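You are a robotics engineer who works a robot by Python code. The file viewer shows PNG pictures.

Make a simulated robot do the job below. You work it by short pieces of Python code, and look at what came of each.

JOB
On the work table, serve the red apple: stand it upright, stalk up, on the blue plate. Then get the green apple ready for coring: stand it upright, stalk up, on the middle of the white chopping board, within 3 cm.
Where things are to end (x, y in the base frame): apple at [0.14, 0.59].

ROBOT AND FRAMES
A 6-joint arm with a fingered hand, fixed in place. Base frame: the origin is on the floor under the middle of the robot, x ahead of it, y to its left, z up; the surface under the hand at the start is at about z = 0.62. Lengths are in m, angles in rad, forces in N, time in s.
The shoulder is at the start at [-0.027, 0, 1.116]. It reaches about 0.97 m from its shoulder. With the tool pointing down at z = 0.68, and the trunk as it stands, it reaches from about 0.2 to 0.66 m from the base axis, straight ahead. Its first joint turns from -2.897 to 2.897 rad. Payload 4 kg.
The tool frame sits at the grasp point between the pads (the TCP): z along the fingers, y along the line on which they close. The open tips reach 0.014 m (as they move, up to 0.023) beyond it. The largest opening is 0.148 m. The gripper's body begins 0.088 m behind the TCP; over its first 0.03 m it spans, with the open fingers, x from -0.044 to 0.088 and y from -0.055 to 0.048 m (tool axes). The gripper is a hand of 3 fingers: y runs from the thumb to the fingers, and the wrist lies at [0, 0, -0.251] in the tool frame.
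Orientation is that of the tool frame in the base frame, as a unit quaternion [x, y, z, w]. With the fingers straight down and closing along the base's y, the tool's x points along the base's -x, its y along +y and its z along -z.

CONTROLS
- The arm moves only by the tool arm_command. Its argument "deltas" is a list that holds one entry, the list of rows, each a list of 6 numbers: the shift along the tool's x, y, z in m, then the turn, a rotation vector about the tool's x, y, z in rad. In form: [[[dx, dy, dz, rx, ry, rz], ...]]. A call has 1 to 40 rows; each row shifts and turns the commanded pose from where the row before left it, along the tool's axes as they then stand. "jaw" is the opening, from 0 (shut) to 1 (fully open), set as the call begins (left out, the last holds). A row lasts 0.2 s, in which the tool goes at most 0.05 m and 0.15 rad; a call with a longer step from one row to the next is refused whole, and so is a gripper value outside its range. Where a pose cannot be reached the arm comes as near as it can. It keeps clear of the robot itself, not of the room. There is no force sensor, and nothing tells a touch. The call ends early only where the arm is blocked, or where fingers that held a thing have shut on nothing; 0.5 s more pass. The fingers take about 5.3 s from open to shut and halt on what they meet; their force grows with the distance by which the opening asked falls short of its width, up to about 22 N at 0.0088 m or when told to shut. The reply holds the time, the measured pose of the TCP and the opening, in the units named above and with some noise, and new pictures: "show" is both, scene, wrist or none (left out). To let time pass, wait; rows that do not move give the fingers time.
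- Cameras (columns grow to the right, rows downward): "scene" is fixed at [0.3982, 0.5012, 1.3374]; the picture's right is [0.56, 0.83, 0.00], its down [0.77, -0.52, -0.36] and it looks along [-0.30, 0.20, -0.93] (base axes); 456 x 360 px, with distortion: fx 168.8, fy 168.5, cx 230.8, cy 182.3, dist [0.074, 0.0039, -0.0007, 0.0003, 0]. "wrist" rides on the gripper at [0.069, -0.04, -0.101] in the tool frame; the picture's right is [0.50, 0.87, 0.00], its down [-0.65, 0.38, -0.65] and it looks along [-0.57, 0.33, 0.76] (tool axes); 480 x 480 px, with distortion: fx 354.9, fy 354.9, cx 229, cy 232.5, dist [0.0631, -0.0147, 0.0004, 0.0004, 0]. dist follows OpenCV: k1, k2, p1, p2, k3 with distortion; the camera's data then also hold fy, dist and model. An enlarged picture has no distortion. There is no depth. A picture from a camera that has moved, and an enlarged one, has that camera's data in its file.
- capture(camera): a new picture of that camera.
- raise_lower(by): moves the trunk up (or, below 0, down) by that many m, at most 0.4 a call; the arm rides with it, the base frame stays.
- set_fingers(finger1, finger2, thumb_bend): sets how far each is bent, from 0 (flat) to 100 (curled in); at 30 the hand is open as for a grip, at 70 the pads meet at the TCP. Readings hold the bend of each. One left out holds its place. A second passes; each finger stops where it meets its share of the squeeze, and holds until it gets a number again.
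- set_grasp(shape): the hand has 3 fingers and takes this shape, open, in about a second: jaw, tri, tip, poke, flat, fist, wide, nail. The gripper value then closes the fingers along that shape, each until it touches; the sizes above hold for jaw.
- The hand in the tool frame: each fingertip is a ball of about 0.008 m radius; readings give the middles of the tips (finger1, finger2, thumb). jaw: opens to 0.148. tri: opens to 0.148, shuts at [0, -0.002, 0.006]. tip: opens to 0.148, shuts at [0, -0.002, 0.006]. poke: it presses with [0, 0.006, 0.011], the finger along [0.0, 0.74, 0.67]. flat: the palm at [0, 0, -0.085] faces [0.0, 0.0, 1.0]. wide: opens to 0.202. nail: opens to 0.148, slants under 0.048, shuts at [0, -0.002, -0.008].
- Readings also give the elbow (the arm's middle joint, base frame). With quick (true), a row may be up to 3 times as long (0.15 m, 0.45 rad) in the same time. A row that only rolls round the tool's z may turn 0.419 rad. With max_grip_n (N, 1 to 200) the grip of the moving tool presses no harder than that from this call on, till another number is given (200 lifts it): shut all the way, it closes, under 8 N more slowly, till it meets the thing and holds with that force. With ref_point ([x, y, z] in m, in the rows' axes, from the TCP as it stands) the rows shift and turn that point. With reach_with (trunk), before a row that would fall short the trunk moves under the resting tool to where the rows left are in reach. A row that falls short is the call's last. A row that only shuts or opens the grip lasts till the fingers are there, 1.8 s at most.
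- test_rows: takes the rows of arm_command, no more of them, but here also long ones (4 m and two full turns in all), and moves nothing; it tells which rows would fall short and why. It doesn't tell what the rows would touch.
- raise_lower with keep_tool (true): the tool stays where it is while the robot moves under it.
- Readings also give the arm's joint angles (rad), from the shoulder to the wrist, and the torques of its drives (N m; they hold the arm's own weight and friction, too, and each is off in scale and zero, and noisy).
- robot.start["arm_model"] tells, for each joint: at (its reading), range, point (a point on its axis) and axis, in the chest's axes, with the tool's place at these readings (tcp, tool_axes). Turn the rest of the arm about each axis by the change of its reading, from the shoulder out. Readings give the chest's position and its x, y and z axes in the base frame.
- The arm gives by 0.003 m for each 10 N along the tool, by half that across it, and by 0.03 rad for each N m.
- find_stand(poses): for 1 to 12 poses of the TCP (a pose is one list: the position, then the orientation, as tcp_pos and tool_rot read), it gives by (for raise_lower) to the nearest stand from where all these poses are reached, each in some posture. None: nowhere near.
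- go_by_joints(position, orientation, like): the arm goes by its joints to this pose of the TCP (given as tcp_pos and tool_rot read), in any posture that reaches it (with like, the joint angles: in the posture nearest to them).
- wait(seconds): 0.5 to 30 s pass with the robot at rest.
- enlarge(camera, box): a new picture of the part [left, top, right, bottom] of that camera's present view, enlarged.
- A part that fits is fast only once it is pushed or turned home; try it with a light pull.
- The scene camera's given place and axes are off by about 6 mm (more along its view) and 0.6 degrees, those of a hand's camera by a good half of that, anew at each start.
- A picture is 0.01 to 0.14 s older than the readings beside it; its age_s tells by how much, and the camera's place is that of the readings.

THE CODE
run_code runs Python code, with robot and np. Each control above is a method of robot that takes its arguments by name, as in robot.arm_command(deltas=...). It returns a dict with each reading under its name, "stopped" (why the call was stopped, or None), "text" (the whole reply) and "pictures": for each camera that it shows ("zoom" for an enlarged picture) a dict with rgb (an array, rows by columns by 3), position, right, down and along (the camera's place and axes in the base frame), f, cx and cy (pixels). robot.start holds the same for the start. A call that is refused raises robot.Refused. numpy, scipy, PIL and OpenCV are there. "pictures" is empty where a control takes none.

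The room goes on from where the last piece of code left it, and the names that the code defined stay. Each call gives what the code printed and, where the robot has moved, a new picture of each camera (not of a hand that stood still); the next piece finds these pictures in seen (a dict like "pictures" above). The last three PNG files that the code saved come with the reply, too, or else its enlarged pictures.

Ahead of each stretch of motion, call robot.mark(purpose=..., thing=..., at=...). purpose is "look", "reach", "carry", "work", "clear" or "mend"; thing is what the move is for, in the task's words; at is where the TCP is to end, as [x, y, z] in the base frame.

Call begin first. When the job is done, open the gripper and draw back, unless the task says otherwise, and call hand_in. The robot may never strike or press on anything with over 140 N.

Request:
begin()

```text
The code runs in /workdir/runs/start0.
clock: 0.0
tcp_pos: [-0.1472, 0.5566, 0.8972]
tool_rot: [-0.001, 1.0, -0.001, 0.001]
opening: 0.148
shape: jaw
bend: [30.0, 30.0, 30.0]
fingertips: [[0.0704, 0.0412, 0.0057], [-0.0713, 0.041, 0.0056], [-0.0001, -0.082, 0.0046]]
joint angles: [-1.787, 0.81, 0.0, 1.538, -0.188, 0.834, 0.346]
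joint torques: [-3.23, -22.8, -0.21, -7.48, -0.08, -0.1, -0.13]
elbow: [-0.0568, 0.2902, 1.3522]
trunk travel left (down, up): [-0.266, 0.051]
chest position: [-0.0575, 0.0, 1.1194]
chest axes: [[0.99, 0.0004, -0.1412], [-0.0004, 1.0, 0.0], [0.1412, 0.0, 0.99]]
at 0 s; pictures: scene, wrist
```

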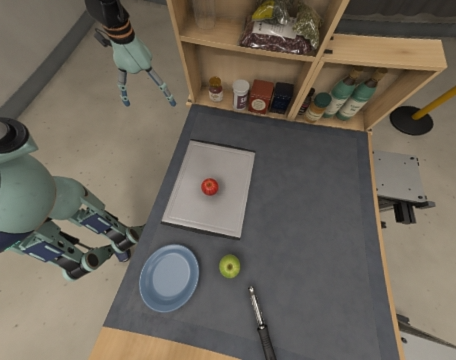

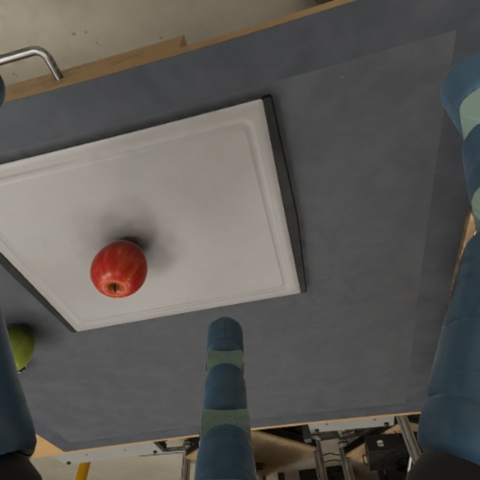

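```python
print(robot.start.keys())
for k,v in robot.start.items():
    if k not in('pictures',): print(k,v)
for c,p in robot.start['pictures'].items():
    print(c,{k:v for k,v in p.items() if k!='rgb'})
from PIL import Image
r=robot.enlarge(camera='scene',box=[180,160,240,220]); z1=r['pictures']['zoom']; print({k:v for k,v in z1.items() if k!='rgb'}, z1['rgb'].shape)
r=robot.enlarge(camera='scene',box=[200,236,260,296]); z2=r['pictures']['zoom']
r=robot.enlarge(camera='wrist',box=[70,220,170,320]); z3=r['pictures']['zoom']
```

```text
dict_keys(['stopped', 'text', 'clock', 'tcp_pos', 'tool_rot', 'opening', 'shape', 'bend', 'fingertips', 'joint angles', 'joint torques', 'elbow', 'trunk travel left (down, up)', 'chest position', 'chest axes', 'pictures', 'arm_model'])
stopped None
text clock: 0.0
tcp_pos: [-0.1472, 0.5566, 0.8972]
tool_rot: [-0.001, 1.0, -0.001, 0.001]
opening: 0.148
shape: jaw
bend: [30.0, 30.0, 30.0]
fingertips: [[0.0704, 0.0412, 0.0057], [-0.0713, 0.041, 0.0056], [-0.0001, -0.082, 0.0046]]
joint angles: [-1.787, 0.81, 0.0, 1.538, -0.188, 0.834, 0.346]
joint torques: [-3.23, -22.8, -0.21, -7.48, -0.08, -0.1, -0.13]
elbow: [-0.0568, 0.2902, 1.3522]
trunk travel left (down, up): [-0.266, 0.051]
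chest position: [-0.0575, 0.0, 1.1194]
chest axes: [[0.99, 0.0004, -0.1412], [-0.0004, 1.0, 0.0], [0.1412, 0.0, 0.99]]
clock 0.0
tcp_pos [-0.1472, 0.5566, 0.8972]
tool_rot [-0.001, 1.0, -0.001, 0.001]
opening 0.148
shape jaw
bend [30.0, 30.0, 30.0]
fingertips [[0.0704, 0.0412, 0.0057], [-0.0713, 0.041, 0.0056], [-0.0001, -0.082, 0.0046]]
joint angles [-1.787, 0.81, 0.0, 1.538, -0.188, 0.834, 0.346]
joint torques [-3.23, -22.8, -0.21, -7.48, -0.08, -0.1, -0.13]
elbow [-0.0568, 0.2902, 1.3522]
trunk travel left (down, up) [-0.266, 0.051]
chest position [-0.0575, 0.0, 1.1194]
chest axes [[0.99, 0.0004, -0.1412], [-0.0004, 1.0, 0.0], [0.1412, 0.0, 0.99]]
arm_model {'at': [-1.78687, 0.80913, 0.0, 1.53798, -0.18797, 0.83409, 0.34505], 'range': [[-2.86234, 2.86234], [-1.46608, 2.05949], [0.0, 0.0], [0.03491, 2.56563], [-2.86234, 2.86234], [-2.00713, 2.00713], [-3.00197, 3.00197]], 'point': [[0.03, 0.0, -0.1675], [0.03, 0.0, 0.0], [0.0126, 0.0794, 0.0775], [-0.0337, 0.2903, 0.2309], [-0.0564, 0.3934, 0.1805], [-0.0923, 0.5571, 0.0159], [-0.0824, 0.5571, -0.0534]], 'axis': [[0.0, 0.0, -1.0], [-0.9767, -0.2144, 0.0], [0.0, 0.0, 0.0], [-0.9767, -0.2144, 0.0], [-0.153, 0.6969, -0.7007], [-0.9315, -0.3386, -0.1333], [0.1417, 0.0, -0.9899]], 'slides': [False, False, False, False, False, False, False], 'tcp': [-0.0568, 0.5571, -0.2323], 'tool_axes': [[-0.9899, -0.0003, -0.1417], [-0.0003, 1.0, 0.0], [0.1417, 0.0, -0.9899]]}
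scene {'position': array([0.3982, 0.5012, 1.3374]), 'right': array([0.5591, 0.8291, 0.    ]), 'down': array([ 0.7737, -0.5217, -0.3594]), 'along': array([-0.298 ,  0.201 , -0.9332]), 'f': 168.8, 'cx': 230.8, 'cy': 182.3, 'fy': 168.5, 'dist': array([ 0.074 ,  0.0039, -0.0007,  0.0003,  0.    ]), 'model': 'radial', 'age_s': 0.034}
wrist {'position': array([-0.2134,  0.5177,  0.9988]), 'right': array([-0.5018,  0.865 ,  0.001 ]), 'down': array([0.6553, 0.3793, 0.6531]), 'along': array([ 0.5645,  0.3284, -0.7572]), 'f': 354.9, 'cx': 229.0, 'cy': 232.5, 'fy': 354.9, 'dist': array([ 0.0631, -0.0147,  0.0004,  0.0004,  0.    ]), 'model': 'radial', 'age_s': 0.021}
{'position': array([0.3982, 0.5012, 1.3374]), 'right': array([0.5591, 0.8291, 0.    ]), 'down': array([ 0.7737, -0.5217, -0.3594]), 'along': array([-0.298 ,  0.201 , -0.9332]), 'f': 1013.0, 'cx': 351.8, 'cy': 133.6, 'age_s': 0.034} (360, 456, 3)
at 0 s; pictures: 002_zoom.png, 003_zoom.png, 004_zoom.png
```

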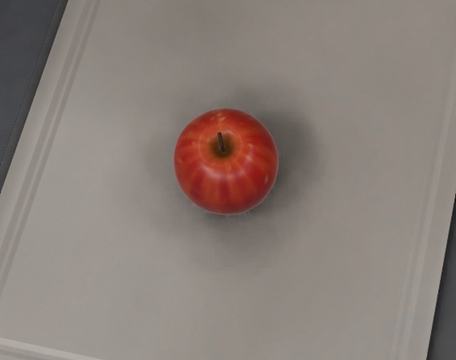

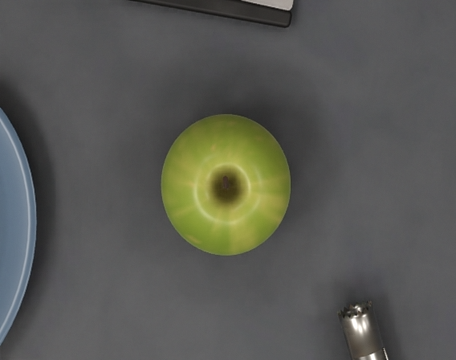

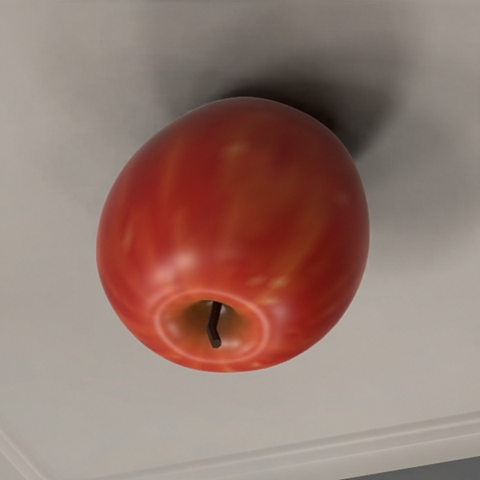

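```python
import cv2
def up(p,box,s,name):
    im=Image.fromarray(p['rgb']).crop(box); im=im.resize((int(im.width*s),int(im.height*s)),Image.LANCZOS); im.save(name)
up(z2,(150,105,305,265),5,'g.png')
r=robot.enlarge(camera='wrist',box=[0,305,80,385]); z4=r['pictures']['zoom']
Image.fromarray(z4['rgb']).save('gw.png')
r=robot.enlarge(camera='scene',box=[110,120,320,340]); z5=r['pictures']['zoom']
up(z5,(0,0,456,360),2.5,'all.png')
```

```text
at 0 s; pictures: g.png, gw.png, all.png
```

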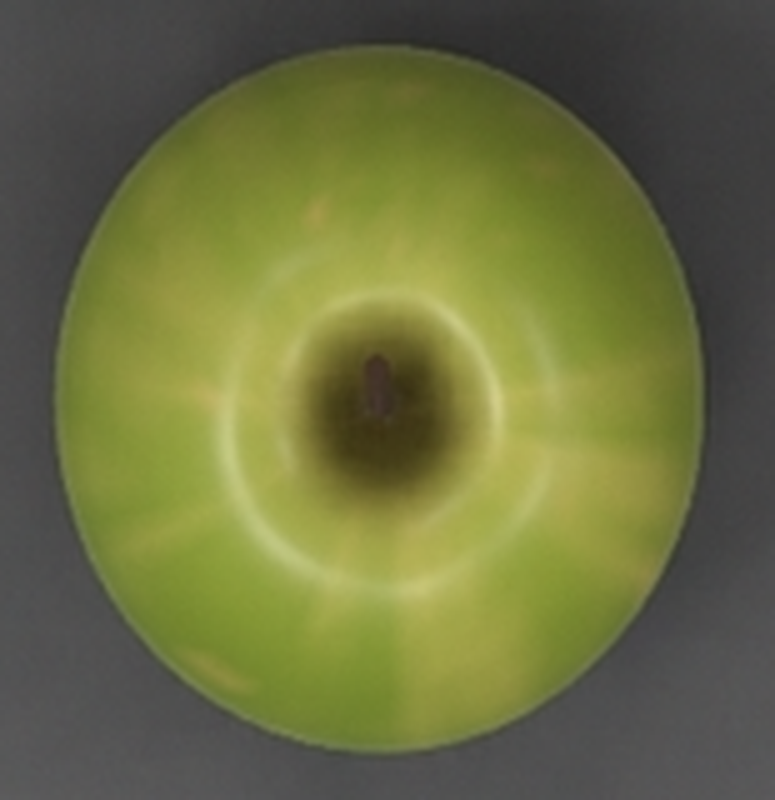

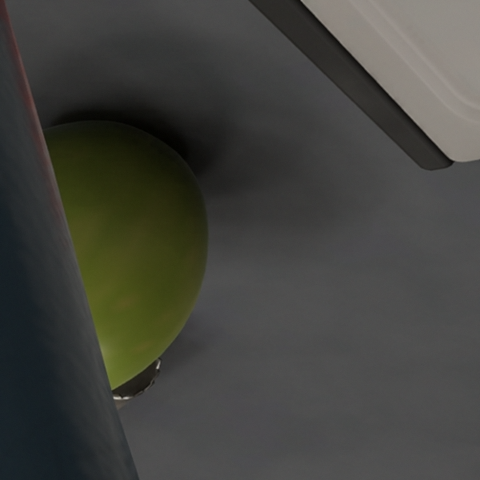

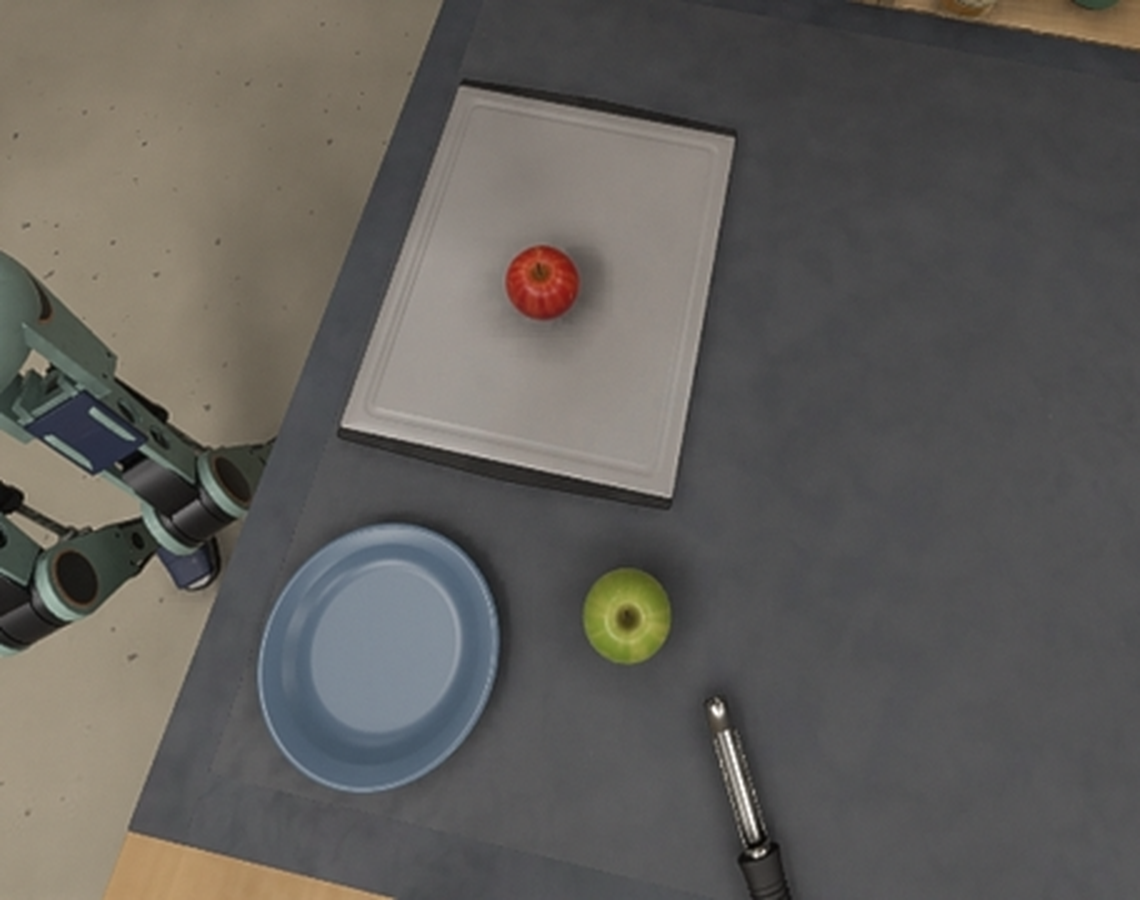

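```python
from scipy.spatial.transform import Rotation as Rot
def ray(p,u,v):
    if 'dist' in p:
        K=np.array([[p['f'],0,p['cx']],[0,p['fy'],p['cy']],[0,0,1]])
        x,y=cv2.undistortPoints(np.array([[[u,v]]],float),K,np.array(p['dist']))[0,0]
    else:
        x=(u-p['cx'])/p['f']; y=(v-p['cy'])/p['f']
    d=x*np.array(p['right'])+y*np.array(p['down'])+np.array(p['along'])
    return np.array(p['position']),d/np.linalg.norm(d)
def onz(p,u,v,z):
    o,d=ray(p,u,v); return o+d*(z-o[2])/d[2]
def tri(*rs):
    A=np.zeros((3,3));b=np.zeros(3)
    for o,d in rs:
        M=np.eye(3)-np.outer(d,d);A+=M;b+=M@o
    x=np.linalg.solve(A,b)
    return x,[np.linalg.norm(np.cross(x-o,d)) for o,d in rs]
def proj(p,X):
    X=np.atleast_2d(X)-p['position']
    c=np.stack([X@p['right'],X@p['down'],X@p['along']],1)
    K=np.array([[p['f'],0,p['cx']],[0,p.get('fy',p['f']),p['cy']],[0,0,1]])
    return cv2.projectPoints(c,np.zeros(3),np.zeros(3),K,np.array(p.get('dist',np.zeros(5)),float))[0][:,0]
np.set_printoptions(precision=4,suppress=True)
S0=robot.start['pictures']['scene'];W0=robot.start['pictures']['wrist']
print('red centre',tri(ray(z1,226.5,161.5),ray(z3,233,235)))
print('red stalk tip',tri(ray(z1,219.5,133),ray(z3,217,345)))
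s=2.5
cs={'a':((461,86),None),'b':((735,137),(300,292)),'c':((671,498),(77,331)),'d':((341,427),None)}
print('a',tri(ray(z5,461/s,86/s),ray(W0,262,99)))
for k in 'bc':
    print(k,tri(ray(z5,cs[k][0][0]/s,cs[k][0][1]/s),ray(W0,*cs[k][1])))
for z in (0.62,0.635):
    P=np.array([onz(z5,cs[k][0][0]/s,cs[k][0][1]/s,z) for k in 'abcd']);print(P,P.mean(0))
print('green',onz(z2,226,184.5,0.655),'plate',onz(z5,386/s,645/s,0.625))
print(z1['f'],z2['f'],z3['f'],z4['f'])
```

```text
red centre (array([0.1551, 0.5626, 0.6749]), [np.float64(0.0022847508576267607), np.float64(0.002284750857627022)])
red stalk tip (array([0.1502, 0.566 , 0.7153]), [np.float64(0.0027455046993778097), np.float64(0.0027455046993778427)])
a (array([-0.1151,  0.612 ,  0.6397]), [np.float64(0.001319790584212031), np.float64(0.001319790584211996)])
b (array([0.1114, 0.8357, 0.6319]), [np.float64(0.0010056347030886752), np.float64(0.0010056347030887158)])
c (array([0.3882, 0.5559, 0.634 ]), [np.float64(0.00394360711645715), np.float64(0.003943607116457068)])
[[-0.1292  0.6138  0.62  ]
 [ 0.107   0.8403  0.62  ]
 [ 0.3881  0.553   0.62  ]
 [ 0.1526  0.3224  0.62  ]] [0.1296 0.5824 0.62  ]
[[-0.1181  0.6114  0.635 ]
 [ 0.1131  0.8332  0.635 ]
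 [ 0.3883  0.5519  0.635 ]
 [ 0.1577  0.3262  0.635 ]] [0.1352 0.5807 0.635 ]
green [0.4457 0.4644 0.655 ] plate [0.3486 0.2736 0.625 ]
1013.0 1062.8 1711.0 2164.0
at 0 s; pictures: none, as the robot has not moved
```

```python
r=robot.enlarge(camera='scene',box=[95,30,195,115]); zh=r['pictures']['zoom']; up(zh,(0,0,456,360),2.5,'hand.png')
r=robot.enlarge(camera='scene',box=[130,238,210,318]); zp=r['pictures']['zoom']; up(zp,(0,0,456,360),2.5,'plate.png')
q=[0,1,0,0]
print(robot.find_stand(poses=[[0.155,0.563,0.68]+q,[0.349,0.274,0.67]+q,[0.349,0.274,0.78]+q,[0.446,0.464,0.67]+q,[0.446,0.464,0.78]+q,[0.14,0.59,0.82]+q])['text'])
def d2t(d): return [-d[0],d[1],-d[2],0,0,0]
pts=np.array([robot.start['tcp_pos'],[0.155,0.563,0.78],[0.155,0.563,0.68],[0.155,0.563,0.75],[0.349,0.274,0.75],[0.349,0.274,0.67],[0.349,0.274,0.78],[0.446,0.464,0.78],[0.446,0.464,0.665],[0.446,0.464,0.75],[0.14,0.59,0.75],[0.14,0.59,0.68]])
print(robot.test_rows(deltas=[[d2t(d) for d in np.diff(pts,axis=0)]])['text'])
```

```text
by: -0.1
every row is in reach
fingertips at the last pose, as now bent (base frame): [[0.071, 0.632, 0.675], [0.213, 0.632, 0.675], [0.142, 0.509, 0.675]]
at 0 s; pictures: scene, wrist, hand.png, plate.png
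```

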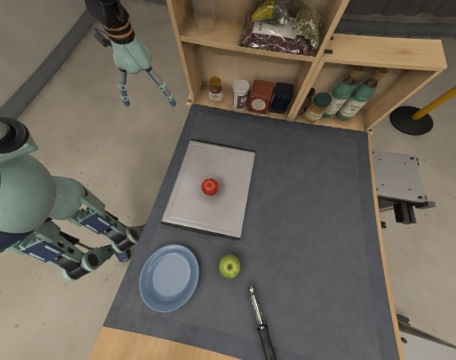

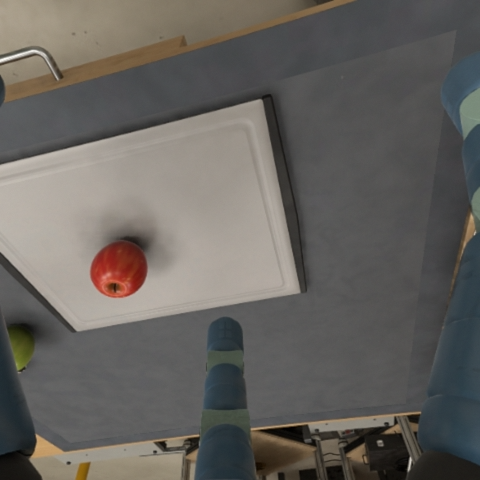

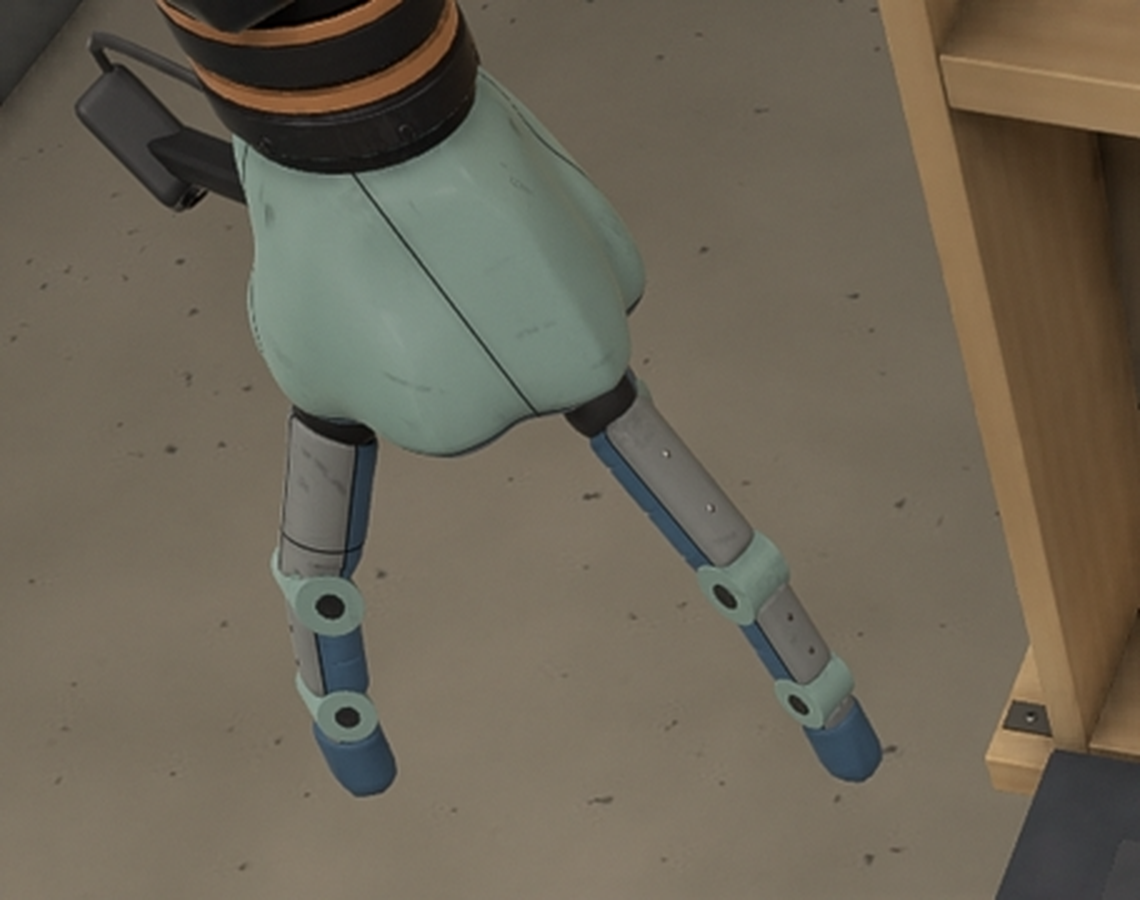

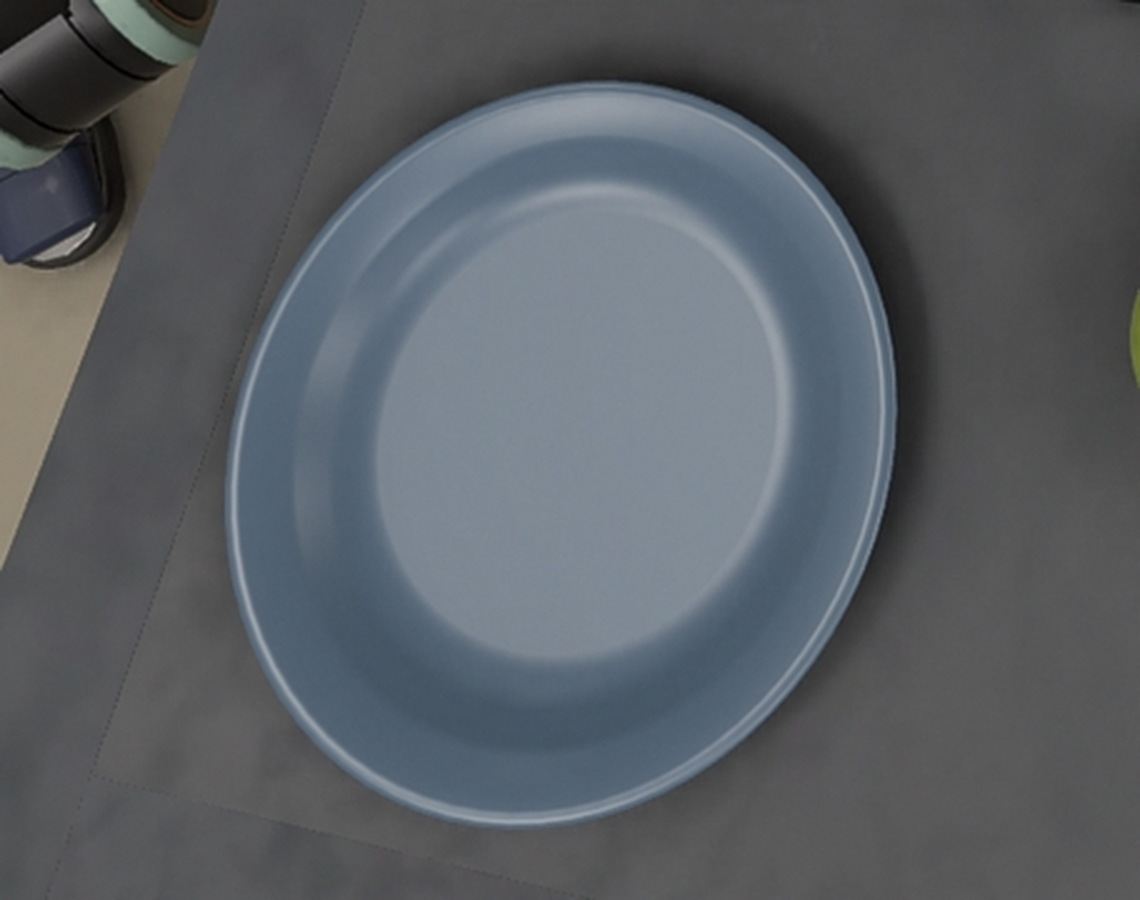

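```python
rim=[(610,80),(790,165),(896,400),(830,620),(680,780),(520,828),(330,765),(226,510),(290,280),(430,135)]
flo=[(600,207),(720,255),(778,400),(735,550),(560,658),(430,605),(377,460),(430,305)]
def circ(P):
    A=np.c_[2*P[:,:2],np.ones(len(P))];x=np.linalg.lstsq(A,(P[:,:2]**2).sum(1),rcond=None)[0];r=np.sqrt(x[2]+x[:2]@x[:2]);return x[:2],r,np.linalg.norm(P[:,:2]-x[:2],axis=1)-r
print(circ(np.array([onz(zp,u/2.5,v/2.5,0.645) for u,v in rim])))
print(circ(np.array([onz(zp,u/2.5,v/2.5,0.625) for u,v in flo])))
last=robot.start
RD=Rot.from_quat([0,1,0,0])
from scipy.special import comb
def bez(P,n=400):
    P=np.array(P,float);k=len(P)-1;t=np.linspace(0,1,n)[:,None]
    return sum(comb(k,i)*t**i*(1-t)**(k-i)*P[i] for i in range(k+1))
def timed(C,vmax=0.04,acc=0.012,vend=0.004):
    s=np.r_[0,np.cumsum(np.linalg.norm(np.diff(C,axis=0),axis=1))];L=s[-1]
    v=np.minimum(vmax,np.minimum(np.sqrt(0.004**2+2*acc*s),np.sqrt(vend**2+2*acc*(L-s))))
    t=np.r_[0,np.cumsum(np.diff(s)/(0.5*(v[1:]+v[:-1])))]
    n=max(1,int(np.ceil(t[-1])));tt=np.linspace(0,t[-1],n+1)
    return np.stack([np.interp(tt,t,C[:,i]) for i in range(3)],1)
def rows_for(pts,R0,R1):
    n=len(pts)-1;s=np.r_[0,np.cumsum(np.linalg.norm(np.diff(pts,axis=0),axis=1))];s/=s[-1]
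    rv=(R0.inv()*R1).as_rotvec();rows=[]
    for i in range(n):
        Ri=R0*Rot.from_rotvec(rv*s[i])
        rows.append([float(x) for x in np.r_[Ri.inv().apply(pts[i+1]-pts[i]),rv*(s[i+1]-s[i])]])
    return rows
def go(ctrl,R1=None,vmax=0.04,acc=0.012,vend=0.004,**kw):
    global last
    R0=Rot.from_quat(last['tool_rot'])
    pts=timed(bez([last['tcp_pos']]+list(ctrl)),vmax,acc,vend)
    last=robot.arm_command(deltas=[rows_for(pts,R0,R0 if R1 is None else R1)],**kw)
    print(len(pts)-1,'rows; stopped',last['stopped']);print(last['text'])
    return last
robot.mark(purpose='reach',thing='red apple',at=[0.155,0.563,0.68])
r=go([[0.05,0.561,0.88],[0.155,0.563,0.86],[0.155,0.563,0.765]],R1=RD,jaw=0.78,show='both')
H1=r['pictures'];h1=r
```

```text
(array([0.3495, 0.2723]), np.float64(0.1012949171489972), array([ 0.0013, -0.0012,  0.0018, -0.0014, -0.0005, -0.0001,  0.0014,
       -0.0002, -0.0008, -0.0004]))
(array([0.3491, 0.2718]), np.float64(0.06322023936225321), array([ 0.0004,  0.0002, -0.0003, -0.0001,  0.0002,  0.0002,  0.    ,
       -0.0005]))
12 rows; stopped None
clock: 0.7
tcp_pos: [-0.1407, 0.5578, 0.8981]
tool_rot: [-0.001, 1.0, -0.001, 0.001]
opening: 0.1231
shape: jaw
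bend: [38.0, 38.0, 36.0]
fingertips: [[0.0588, 0.0335, 0.006], [-0.0591, 0.0338, 0.0061], [0.0005, -0.0662, 0.0064]]
joint angles: [-1.778, 0.806, 0.0, 1.541, -0.188, 0.833, 0.337]
joint torques: [-3.6, -22.63, 0.09, -7.3, -0.15, -0.07, -0.03]
elbow: [-0.052, 0.2881, 1.3544]
out of reach, approached as far as the arm can: row 1 (row 1: the arm would meet the robot's body; short by 0.005 m and 0.0 rad)
joints allow a turn about the tool's z of: [2.618, -3.316]
trunk travel left (down, up): [-0.266, 0.051]
chest position: [-0.0575, 0.0, 1.1194]
chest axes: [[0.99, 0.0, -0.1411], [0.0, 1.0, 0.0], [0.1411, 0.0, 0.99]]
at 1 s; pictures: scene, wrist
```

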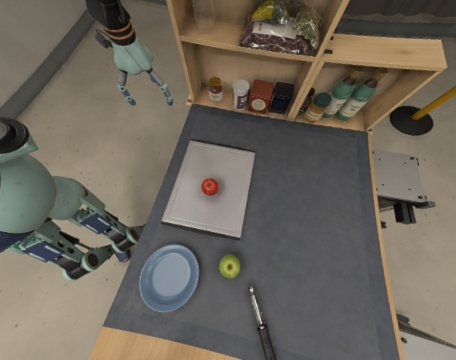

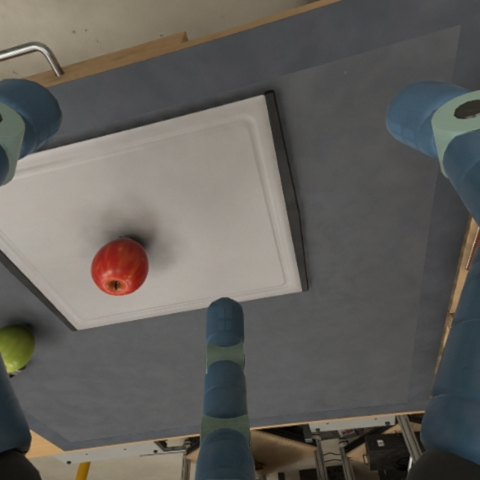

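```python
def test(ctrl,R1=None,vmax=0.04,acc=0.012,vend=0.004):
    R0=Rot.from_quat(last['tool_rot'])
    pts=timed(bez([last['tcp_pos']]+list(ctrl)),vmax,acc,vend)
    rows=rows_for(pts,R0,R0 if R1 is None else R1)
    t=robot.test_rows(deltas=[rows]);print(t['text']);return rows
rows=test([[0.05,0.561,0.88],[0.155,0.563,0.86],[0.155,0.563,0.765]],R1=RD)
print(np.array(rows))
for d in ([0.01,0,0],[0.03,0,0],[0.03,0,-0.01],[0.03,0.01,0],[0.03,-0.01,0],[0,0,-0.03],[0,0,0.03],[0.3,0,-0.13]):
    print(d,robot.test_rows(deltas=[[d2t(d)]])['text'])
```

```text
would fall short: row 1, 2, 3, 4, 5, 6, 7 (row 1: the arm would meet the robot's body; short by 0.009 m and 0.0 rad; another posture of the arm reaches the last pose; with reach_with the robot looks for a place from which the rows are in reach)
fingertips at the last pose, as now bent (base frame): [[0.099, 0.594, 0.758], [0.211, 0.594, 0.758], [0.155, 0.496, 0.758]]
[[-0.0094  0.0001  0.0009 -0.0001  0.0001  0.0001]
 [-0.0205  0.0003  0.0021 -0.0001  0.0001  0.0001]
 [-0.0315  0.0005  0.0034 -0.0002  0.0002  0.0002]
 [-0.0382  0.0006  0.0048 -0.0002  0.0002  0.0002]
 [-0.0381  0.0006  0.0059 -0.0002  0.0002  0.0002]
 [-0.0378  0.0006  0.0077 -0.0002  0.0002  0.0002]
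 [-0.037   0.0006  0.0107 -0.0002  0.0002  0.0002]
 [-0.0351  0.0006  0.0159 -0.0002  0.0002  0.0002]
 [-0.0294  0.0005  0.0245 -0.0002  0.0002  0.0002]
 [-0.0147  0.0003  0.0279 -0.0002  0.0002  0.0002]
 [-0.0037  0.0001  0.0202 -0.0001  0.0001  0.0001]
 [-0.0004  0.      0.0094 -0.0001  0.0001  0.0001]]
[0.01, 0, 0] would fall short: row 1 (row 1: the arm would meet the robot's body; short by 0.01 m and 0.0 rad; no clear posture reaches the last pose from here; it does with the tool turned by [-0.262, 0.0, 0.0] rad about the base axes; with reach_with the robot looks for a place from which the rows are in reach)
fingertips at the last pose, as now bent (base frame): [[-0.187, 0.589, 0.891], [-0.075, 0.589, 0.892], [-0.131, 0.491, 0.892]]
[0.03, 0, 0] would fall short: row 1 (row 1: the arm would meet the robot's body; short by 0.03 m and 0.0 rad; the last pose is in reach with the trunk moved by 0.05 m; with reach_with the robot looks for a place from which the rows are in reach)
fingertips at the last pose, as now bent (base frame): [[-0.167, 0.589, 0.891], [-0.055, 0.589, 0.892], [-0.111, 0.491, 0.892]]
[0.03, 0, -0.01] would fall short: row 1 (row 1: the arm would meet the robot's body; short by 0.03 m and 0.0 rad; another posture of the arm reaches the last pose; with reach_with the robot looks for a place from which the rows are in reach)
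fingertips at the last pose, as now bent (base frame): [[-0.167, 0.589, 0.881], [-0.055, 0.589, 0.882], [-0.111, 0.491, 0.882]]
[0.03, 0.01, 0] every row is in reach
fingertips at the last pose, as now bent (base frame): [[-0.167, 0.599, 0.891], [-0.055, 0.599, 0.892], [-0.111, 0.501, 0.892]]
[0.03, -0.01, 0] would fall short: row 1 (row 1: the arm would meet the robot's body; short by 0.032 m and 0.0 rad; the last pose is in reach with the trunk moved by 0.05 m; with reach_with the robot looks for a place from which the rows are in reach)
fingertips at the last pose, as now bent (base frame): [[-0.167, 0.579, 0.891], [-0.055, 0.579, 0.892], [-0.111, 0.481, 0.892]]
[0, 0, -0.03] every row is in reach
fingertips at the last pose, as now bent (base frame): [[-0.197, 0.589, 0.861], [-0.085, 0.589, 0.862], [-0.141, 0.491, 0.861]]
[0, 0, 0.03] would fall short: row 1 (row 1: the arm would meet the robot's body; short by 0.03 m and 0.0 rad; no clear posture reaches the last pose from here; it does with the tool turned by [-0.262, 0.0, 0.0] rad about the base axes; with reach_with the robot looks for a place from which the rows are in reach)
fingertips at the last pose, as now bent (base frame): [[-0.197, 0.589, 0.921], [-0.085, 0.589, 0.922], [-0.141, 0.491, 0.921]]
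[0.3, 0, -0.13] every row is in reach
fingertips at the last pose, as now bent (base frame): [[0.103, 0.589, 0.762], [0.215, 0.589, 0.762], [0.159, 0.491, 0.762]]
at 1 s; pictures: scene, wrist
```

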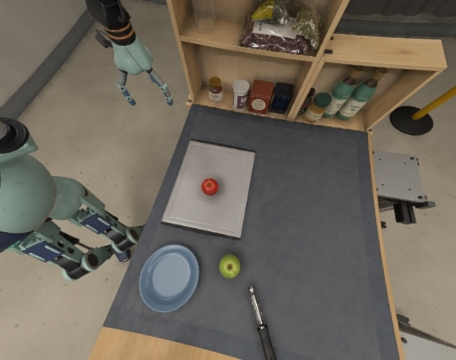

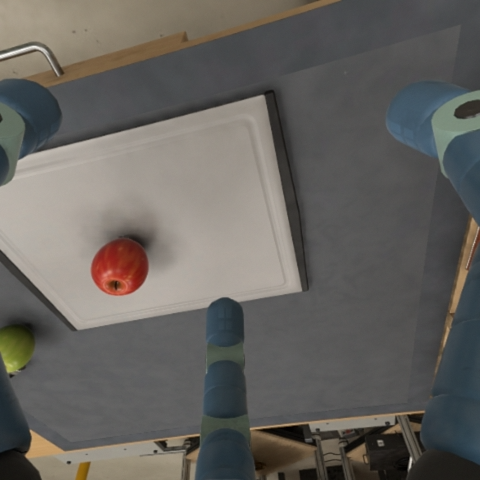

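```python
def go(ctrl,R1=None,vmax=0.04,acc=0.012,vend=0.004,curve=None,**kw):
    global last
    R0=Rot.from_quat(last['tool_rot'])
    C=bez([last['tcp_pos']]+list(ctrl)) if curve is None else curve
    pts=timed(C,vmax,acc,vend)
    rows=rows_for(pts,R0,R0 if R1 is None else R1)
    t=robot.test_rows(deltas=[rows])['text']
    if not t.startswith('every row'):
        print('NOT MOVED:',t);return None
    last=robot.arm_command(deltas=[rows],**kw)
    print(len(pts)-1,'rows; stopped',last['stopped']);print(last['text'])
    return last
robot.mark(purpose='reach',thing='red apple',at=[0.155,0.563,0.68])
r=go([[-0.02,0.575,0.835],[0.14,0.568,0.83],[0.155,0.563,0.765]],R1=RD,jaw=0.78,show='both')
if r: H1=r['pictures'];h1=r
```

```text
12 rows; stopped None
clock: 3.6
tcp_pos: [0.1553, 0.5613, 0.7643]
tool_rot: [-0.001, 1.0, -0.001, 0.001]
opening: 0.1138
shape: jaw
bend: [39.0, 39.0, 39.0]
fingertips: [[0.0569, 0.0344, 0.0069], [-0.0575, 0.0328, 0.0062], [0.0, -0.0648, 0.0062]]
joint angles: [-1.237, 1.023, 0.0, 1.403, -0.213, 0.681, -0.171]
joint torques: [-3.23, -25.57, -0.48, -6.62, -0.15, -0.16, -0.09]
elbow: [0.1068, 0.3223, 1.2629]
joints allow a turn about the tool's z of: [3.142, -2.793]
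trunk travel left (down, up): [-0.266, 0.051]
chest position: [-0.0575, 0.0, 1.1194]
chest axes: [[0.99, 0.0, -0.1411], [0.0, 1.0, 0.0], [0.1411, 0.0, 0.99]]
at 4 s; pictures: scene, wrist
```

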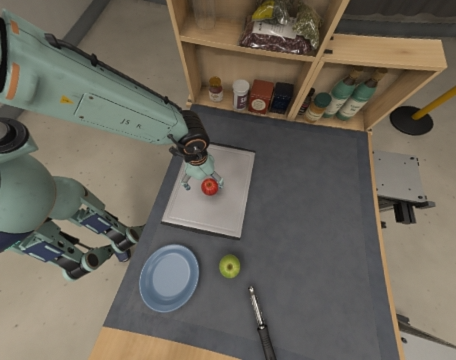

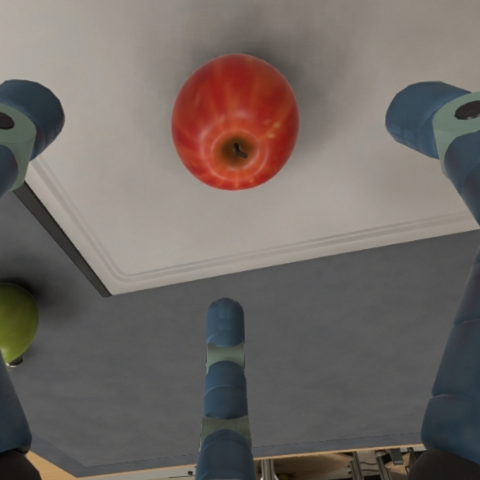

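```python
from PIL import ImageDraw
def tips(r):
    return np.array(r['tcp_pos'])+Rot.from_quat(r['tool_rot']).apply(np.array(r['fingertips']))
def draw(p,pts,s,name,rad=None):
    im=Image.fromarray(p['rgb']);im=im.resize((int(im.width*s),int(im.height*s)),Image.LANCZOS);d=ImageDraw.Draw(im)
    for X in pts:
        u,v=(proj(p,X)[0]+0.5)*s
        rr=3 if rad is None else rad*p['f']*s/((X-p['position'])@p['along'])
        d.ellipse([u-rr,v-rr,u+rr,v+rr],outline=(255,255,0))
    im.save(name)
r=robot.capture(camera='wrist');W1=r['pictures']['wrist'];print(r['text'])
s1=robot.enlarge(camera='scene',box=[175,150,235,210])['pictures']['zoom']
w1=robot.enlarge(camera='wrist',box=[155,40,315,200])['pictures']['zoom']
draw(s1,tips(h1),2.5,'a.png',0.008);draw(W1,tips(h1),2,'b.png',0.008);draw(w1,[],2,'c.png')
print(tri(ray(z3,233,235),ray(W1,235.5,122)))
print(tri(ray(W0,77,331),ray(W1,112,295)))
```

```text
taken
(array([0.1587, 0.5661, 0.6721]), [np.float64(0.0008297373372831502), np.float64(0.0008297373372832264)])
(array([0.3998, 0.5616, 0.6276]), [np.float64(0.0009961744581032876), np.float64(0.00099617445810337)])
at 4 s; pictures: a.png, b.png, c.png
```

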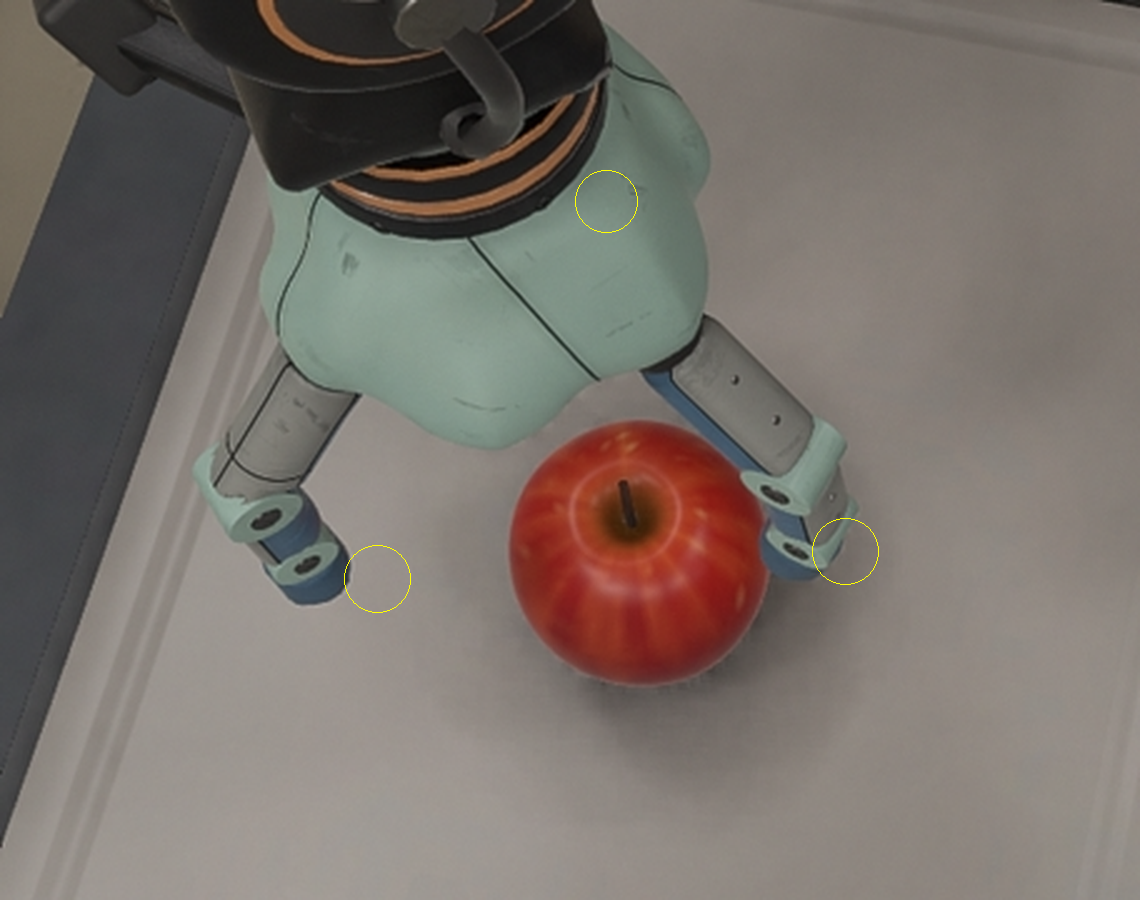

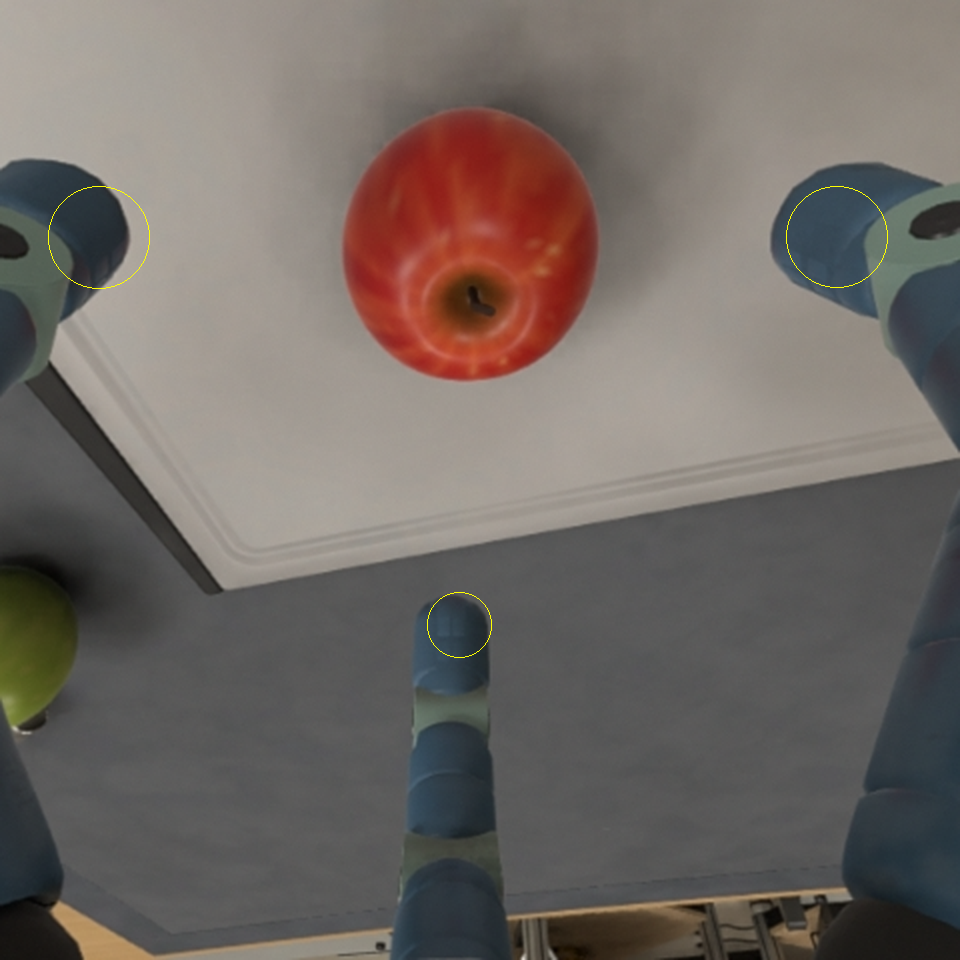

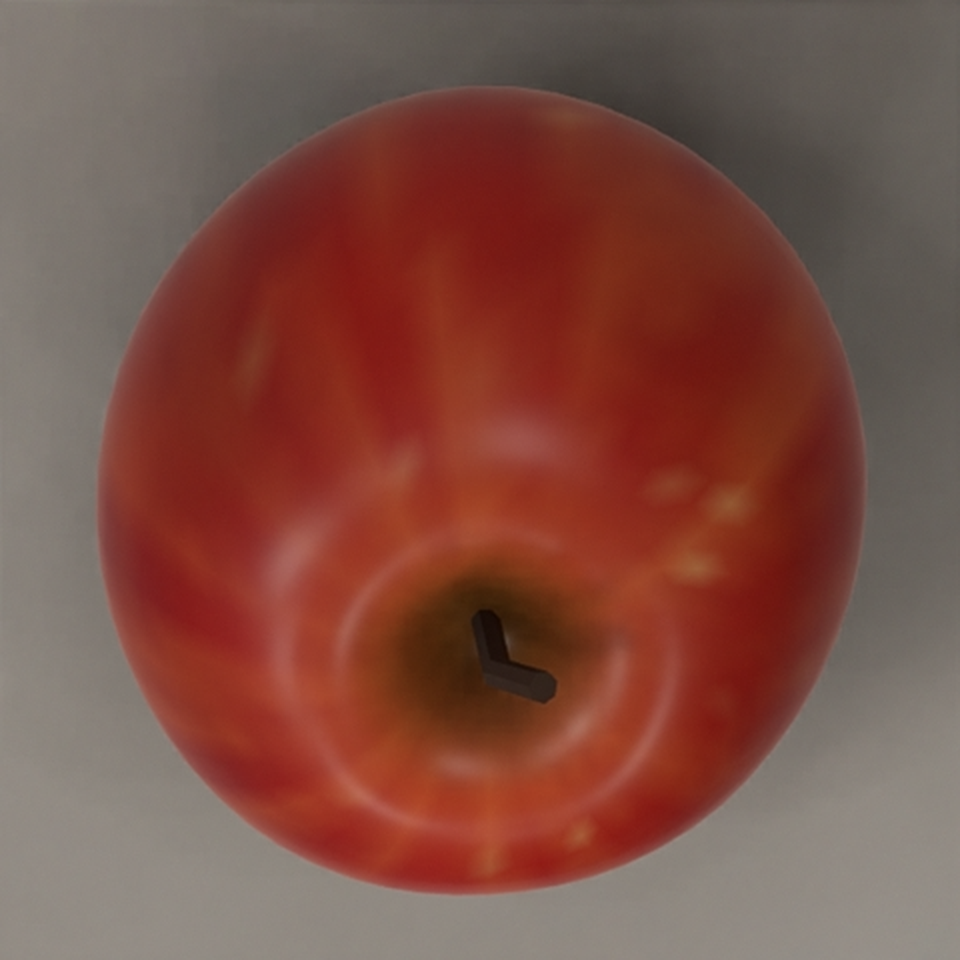

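```python
def enl(cam,u,v,h):
    return robot.enlarge(camera=cam,box=[int(u-h),int(v-h),int(u+h),int(v+h)])['pictures']['zoom']
sc=enl('scene',240,237,25);sa=enl('scene',255,152,25);sd=enl('scene',162,221,25);sk=enl('scene',252,292,25)
wc=enl('wrist',112,295,40);wk=enl('wrist',40,350,40)
def sheet(ps,name,s=1,cols=2):
    w,h=int(ps[0]['rgb'].shape[1]*s),int(ps[0]['rgb'].shape[0]*s)
    im=Image.new('RGB',(w*cols,h*((len(ps)+cols-1)//cols)))
    for i,p in enumerate(ps): im.paste(Image.fromarray(p['rgb']).resize((w,h),Image.LANCZOS),(w*(i%cols),h*(i//cols)))
    im.save(name)
sheet([sc,sa,sd,sk],'a.png',1.25);sheet([wc,wk],'b.png');draw(W0,[],2.5,'c.png')
```

```text
at 4 s; pictures: a.png, b.png, c.png
```

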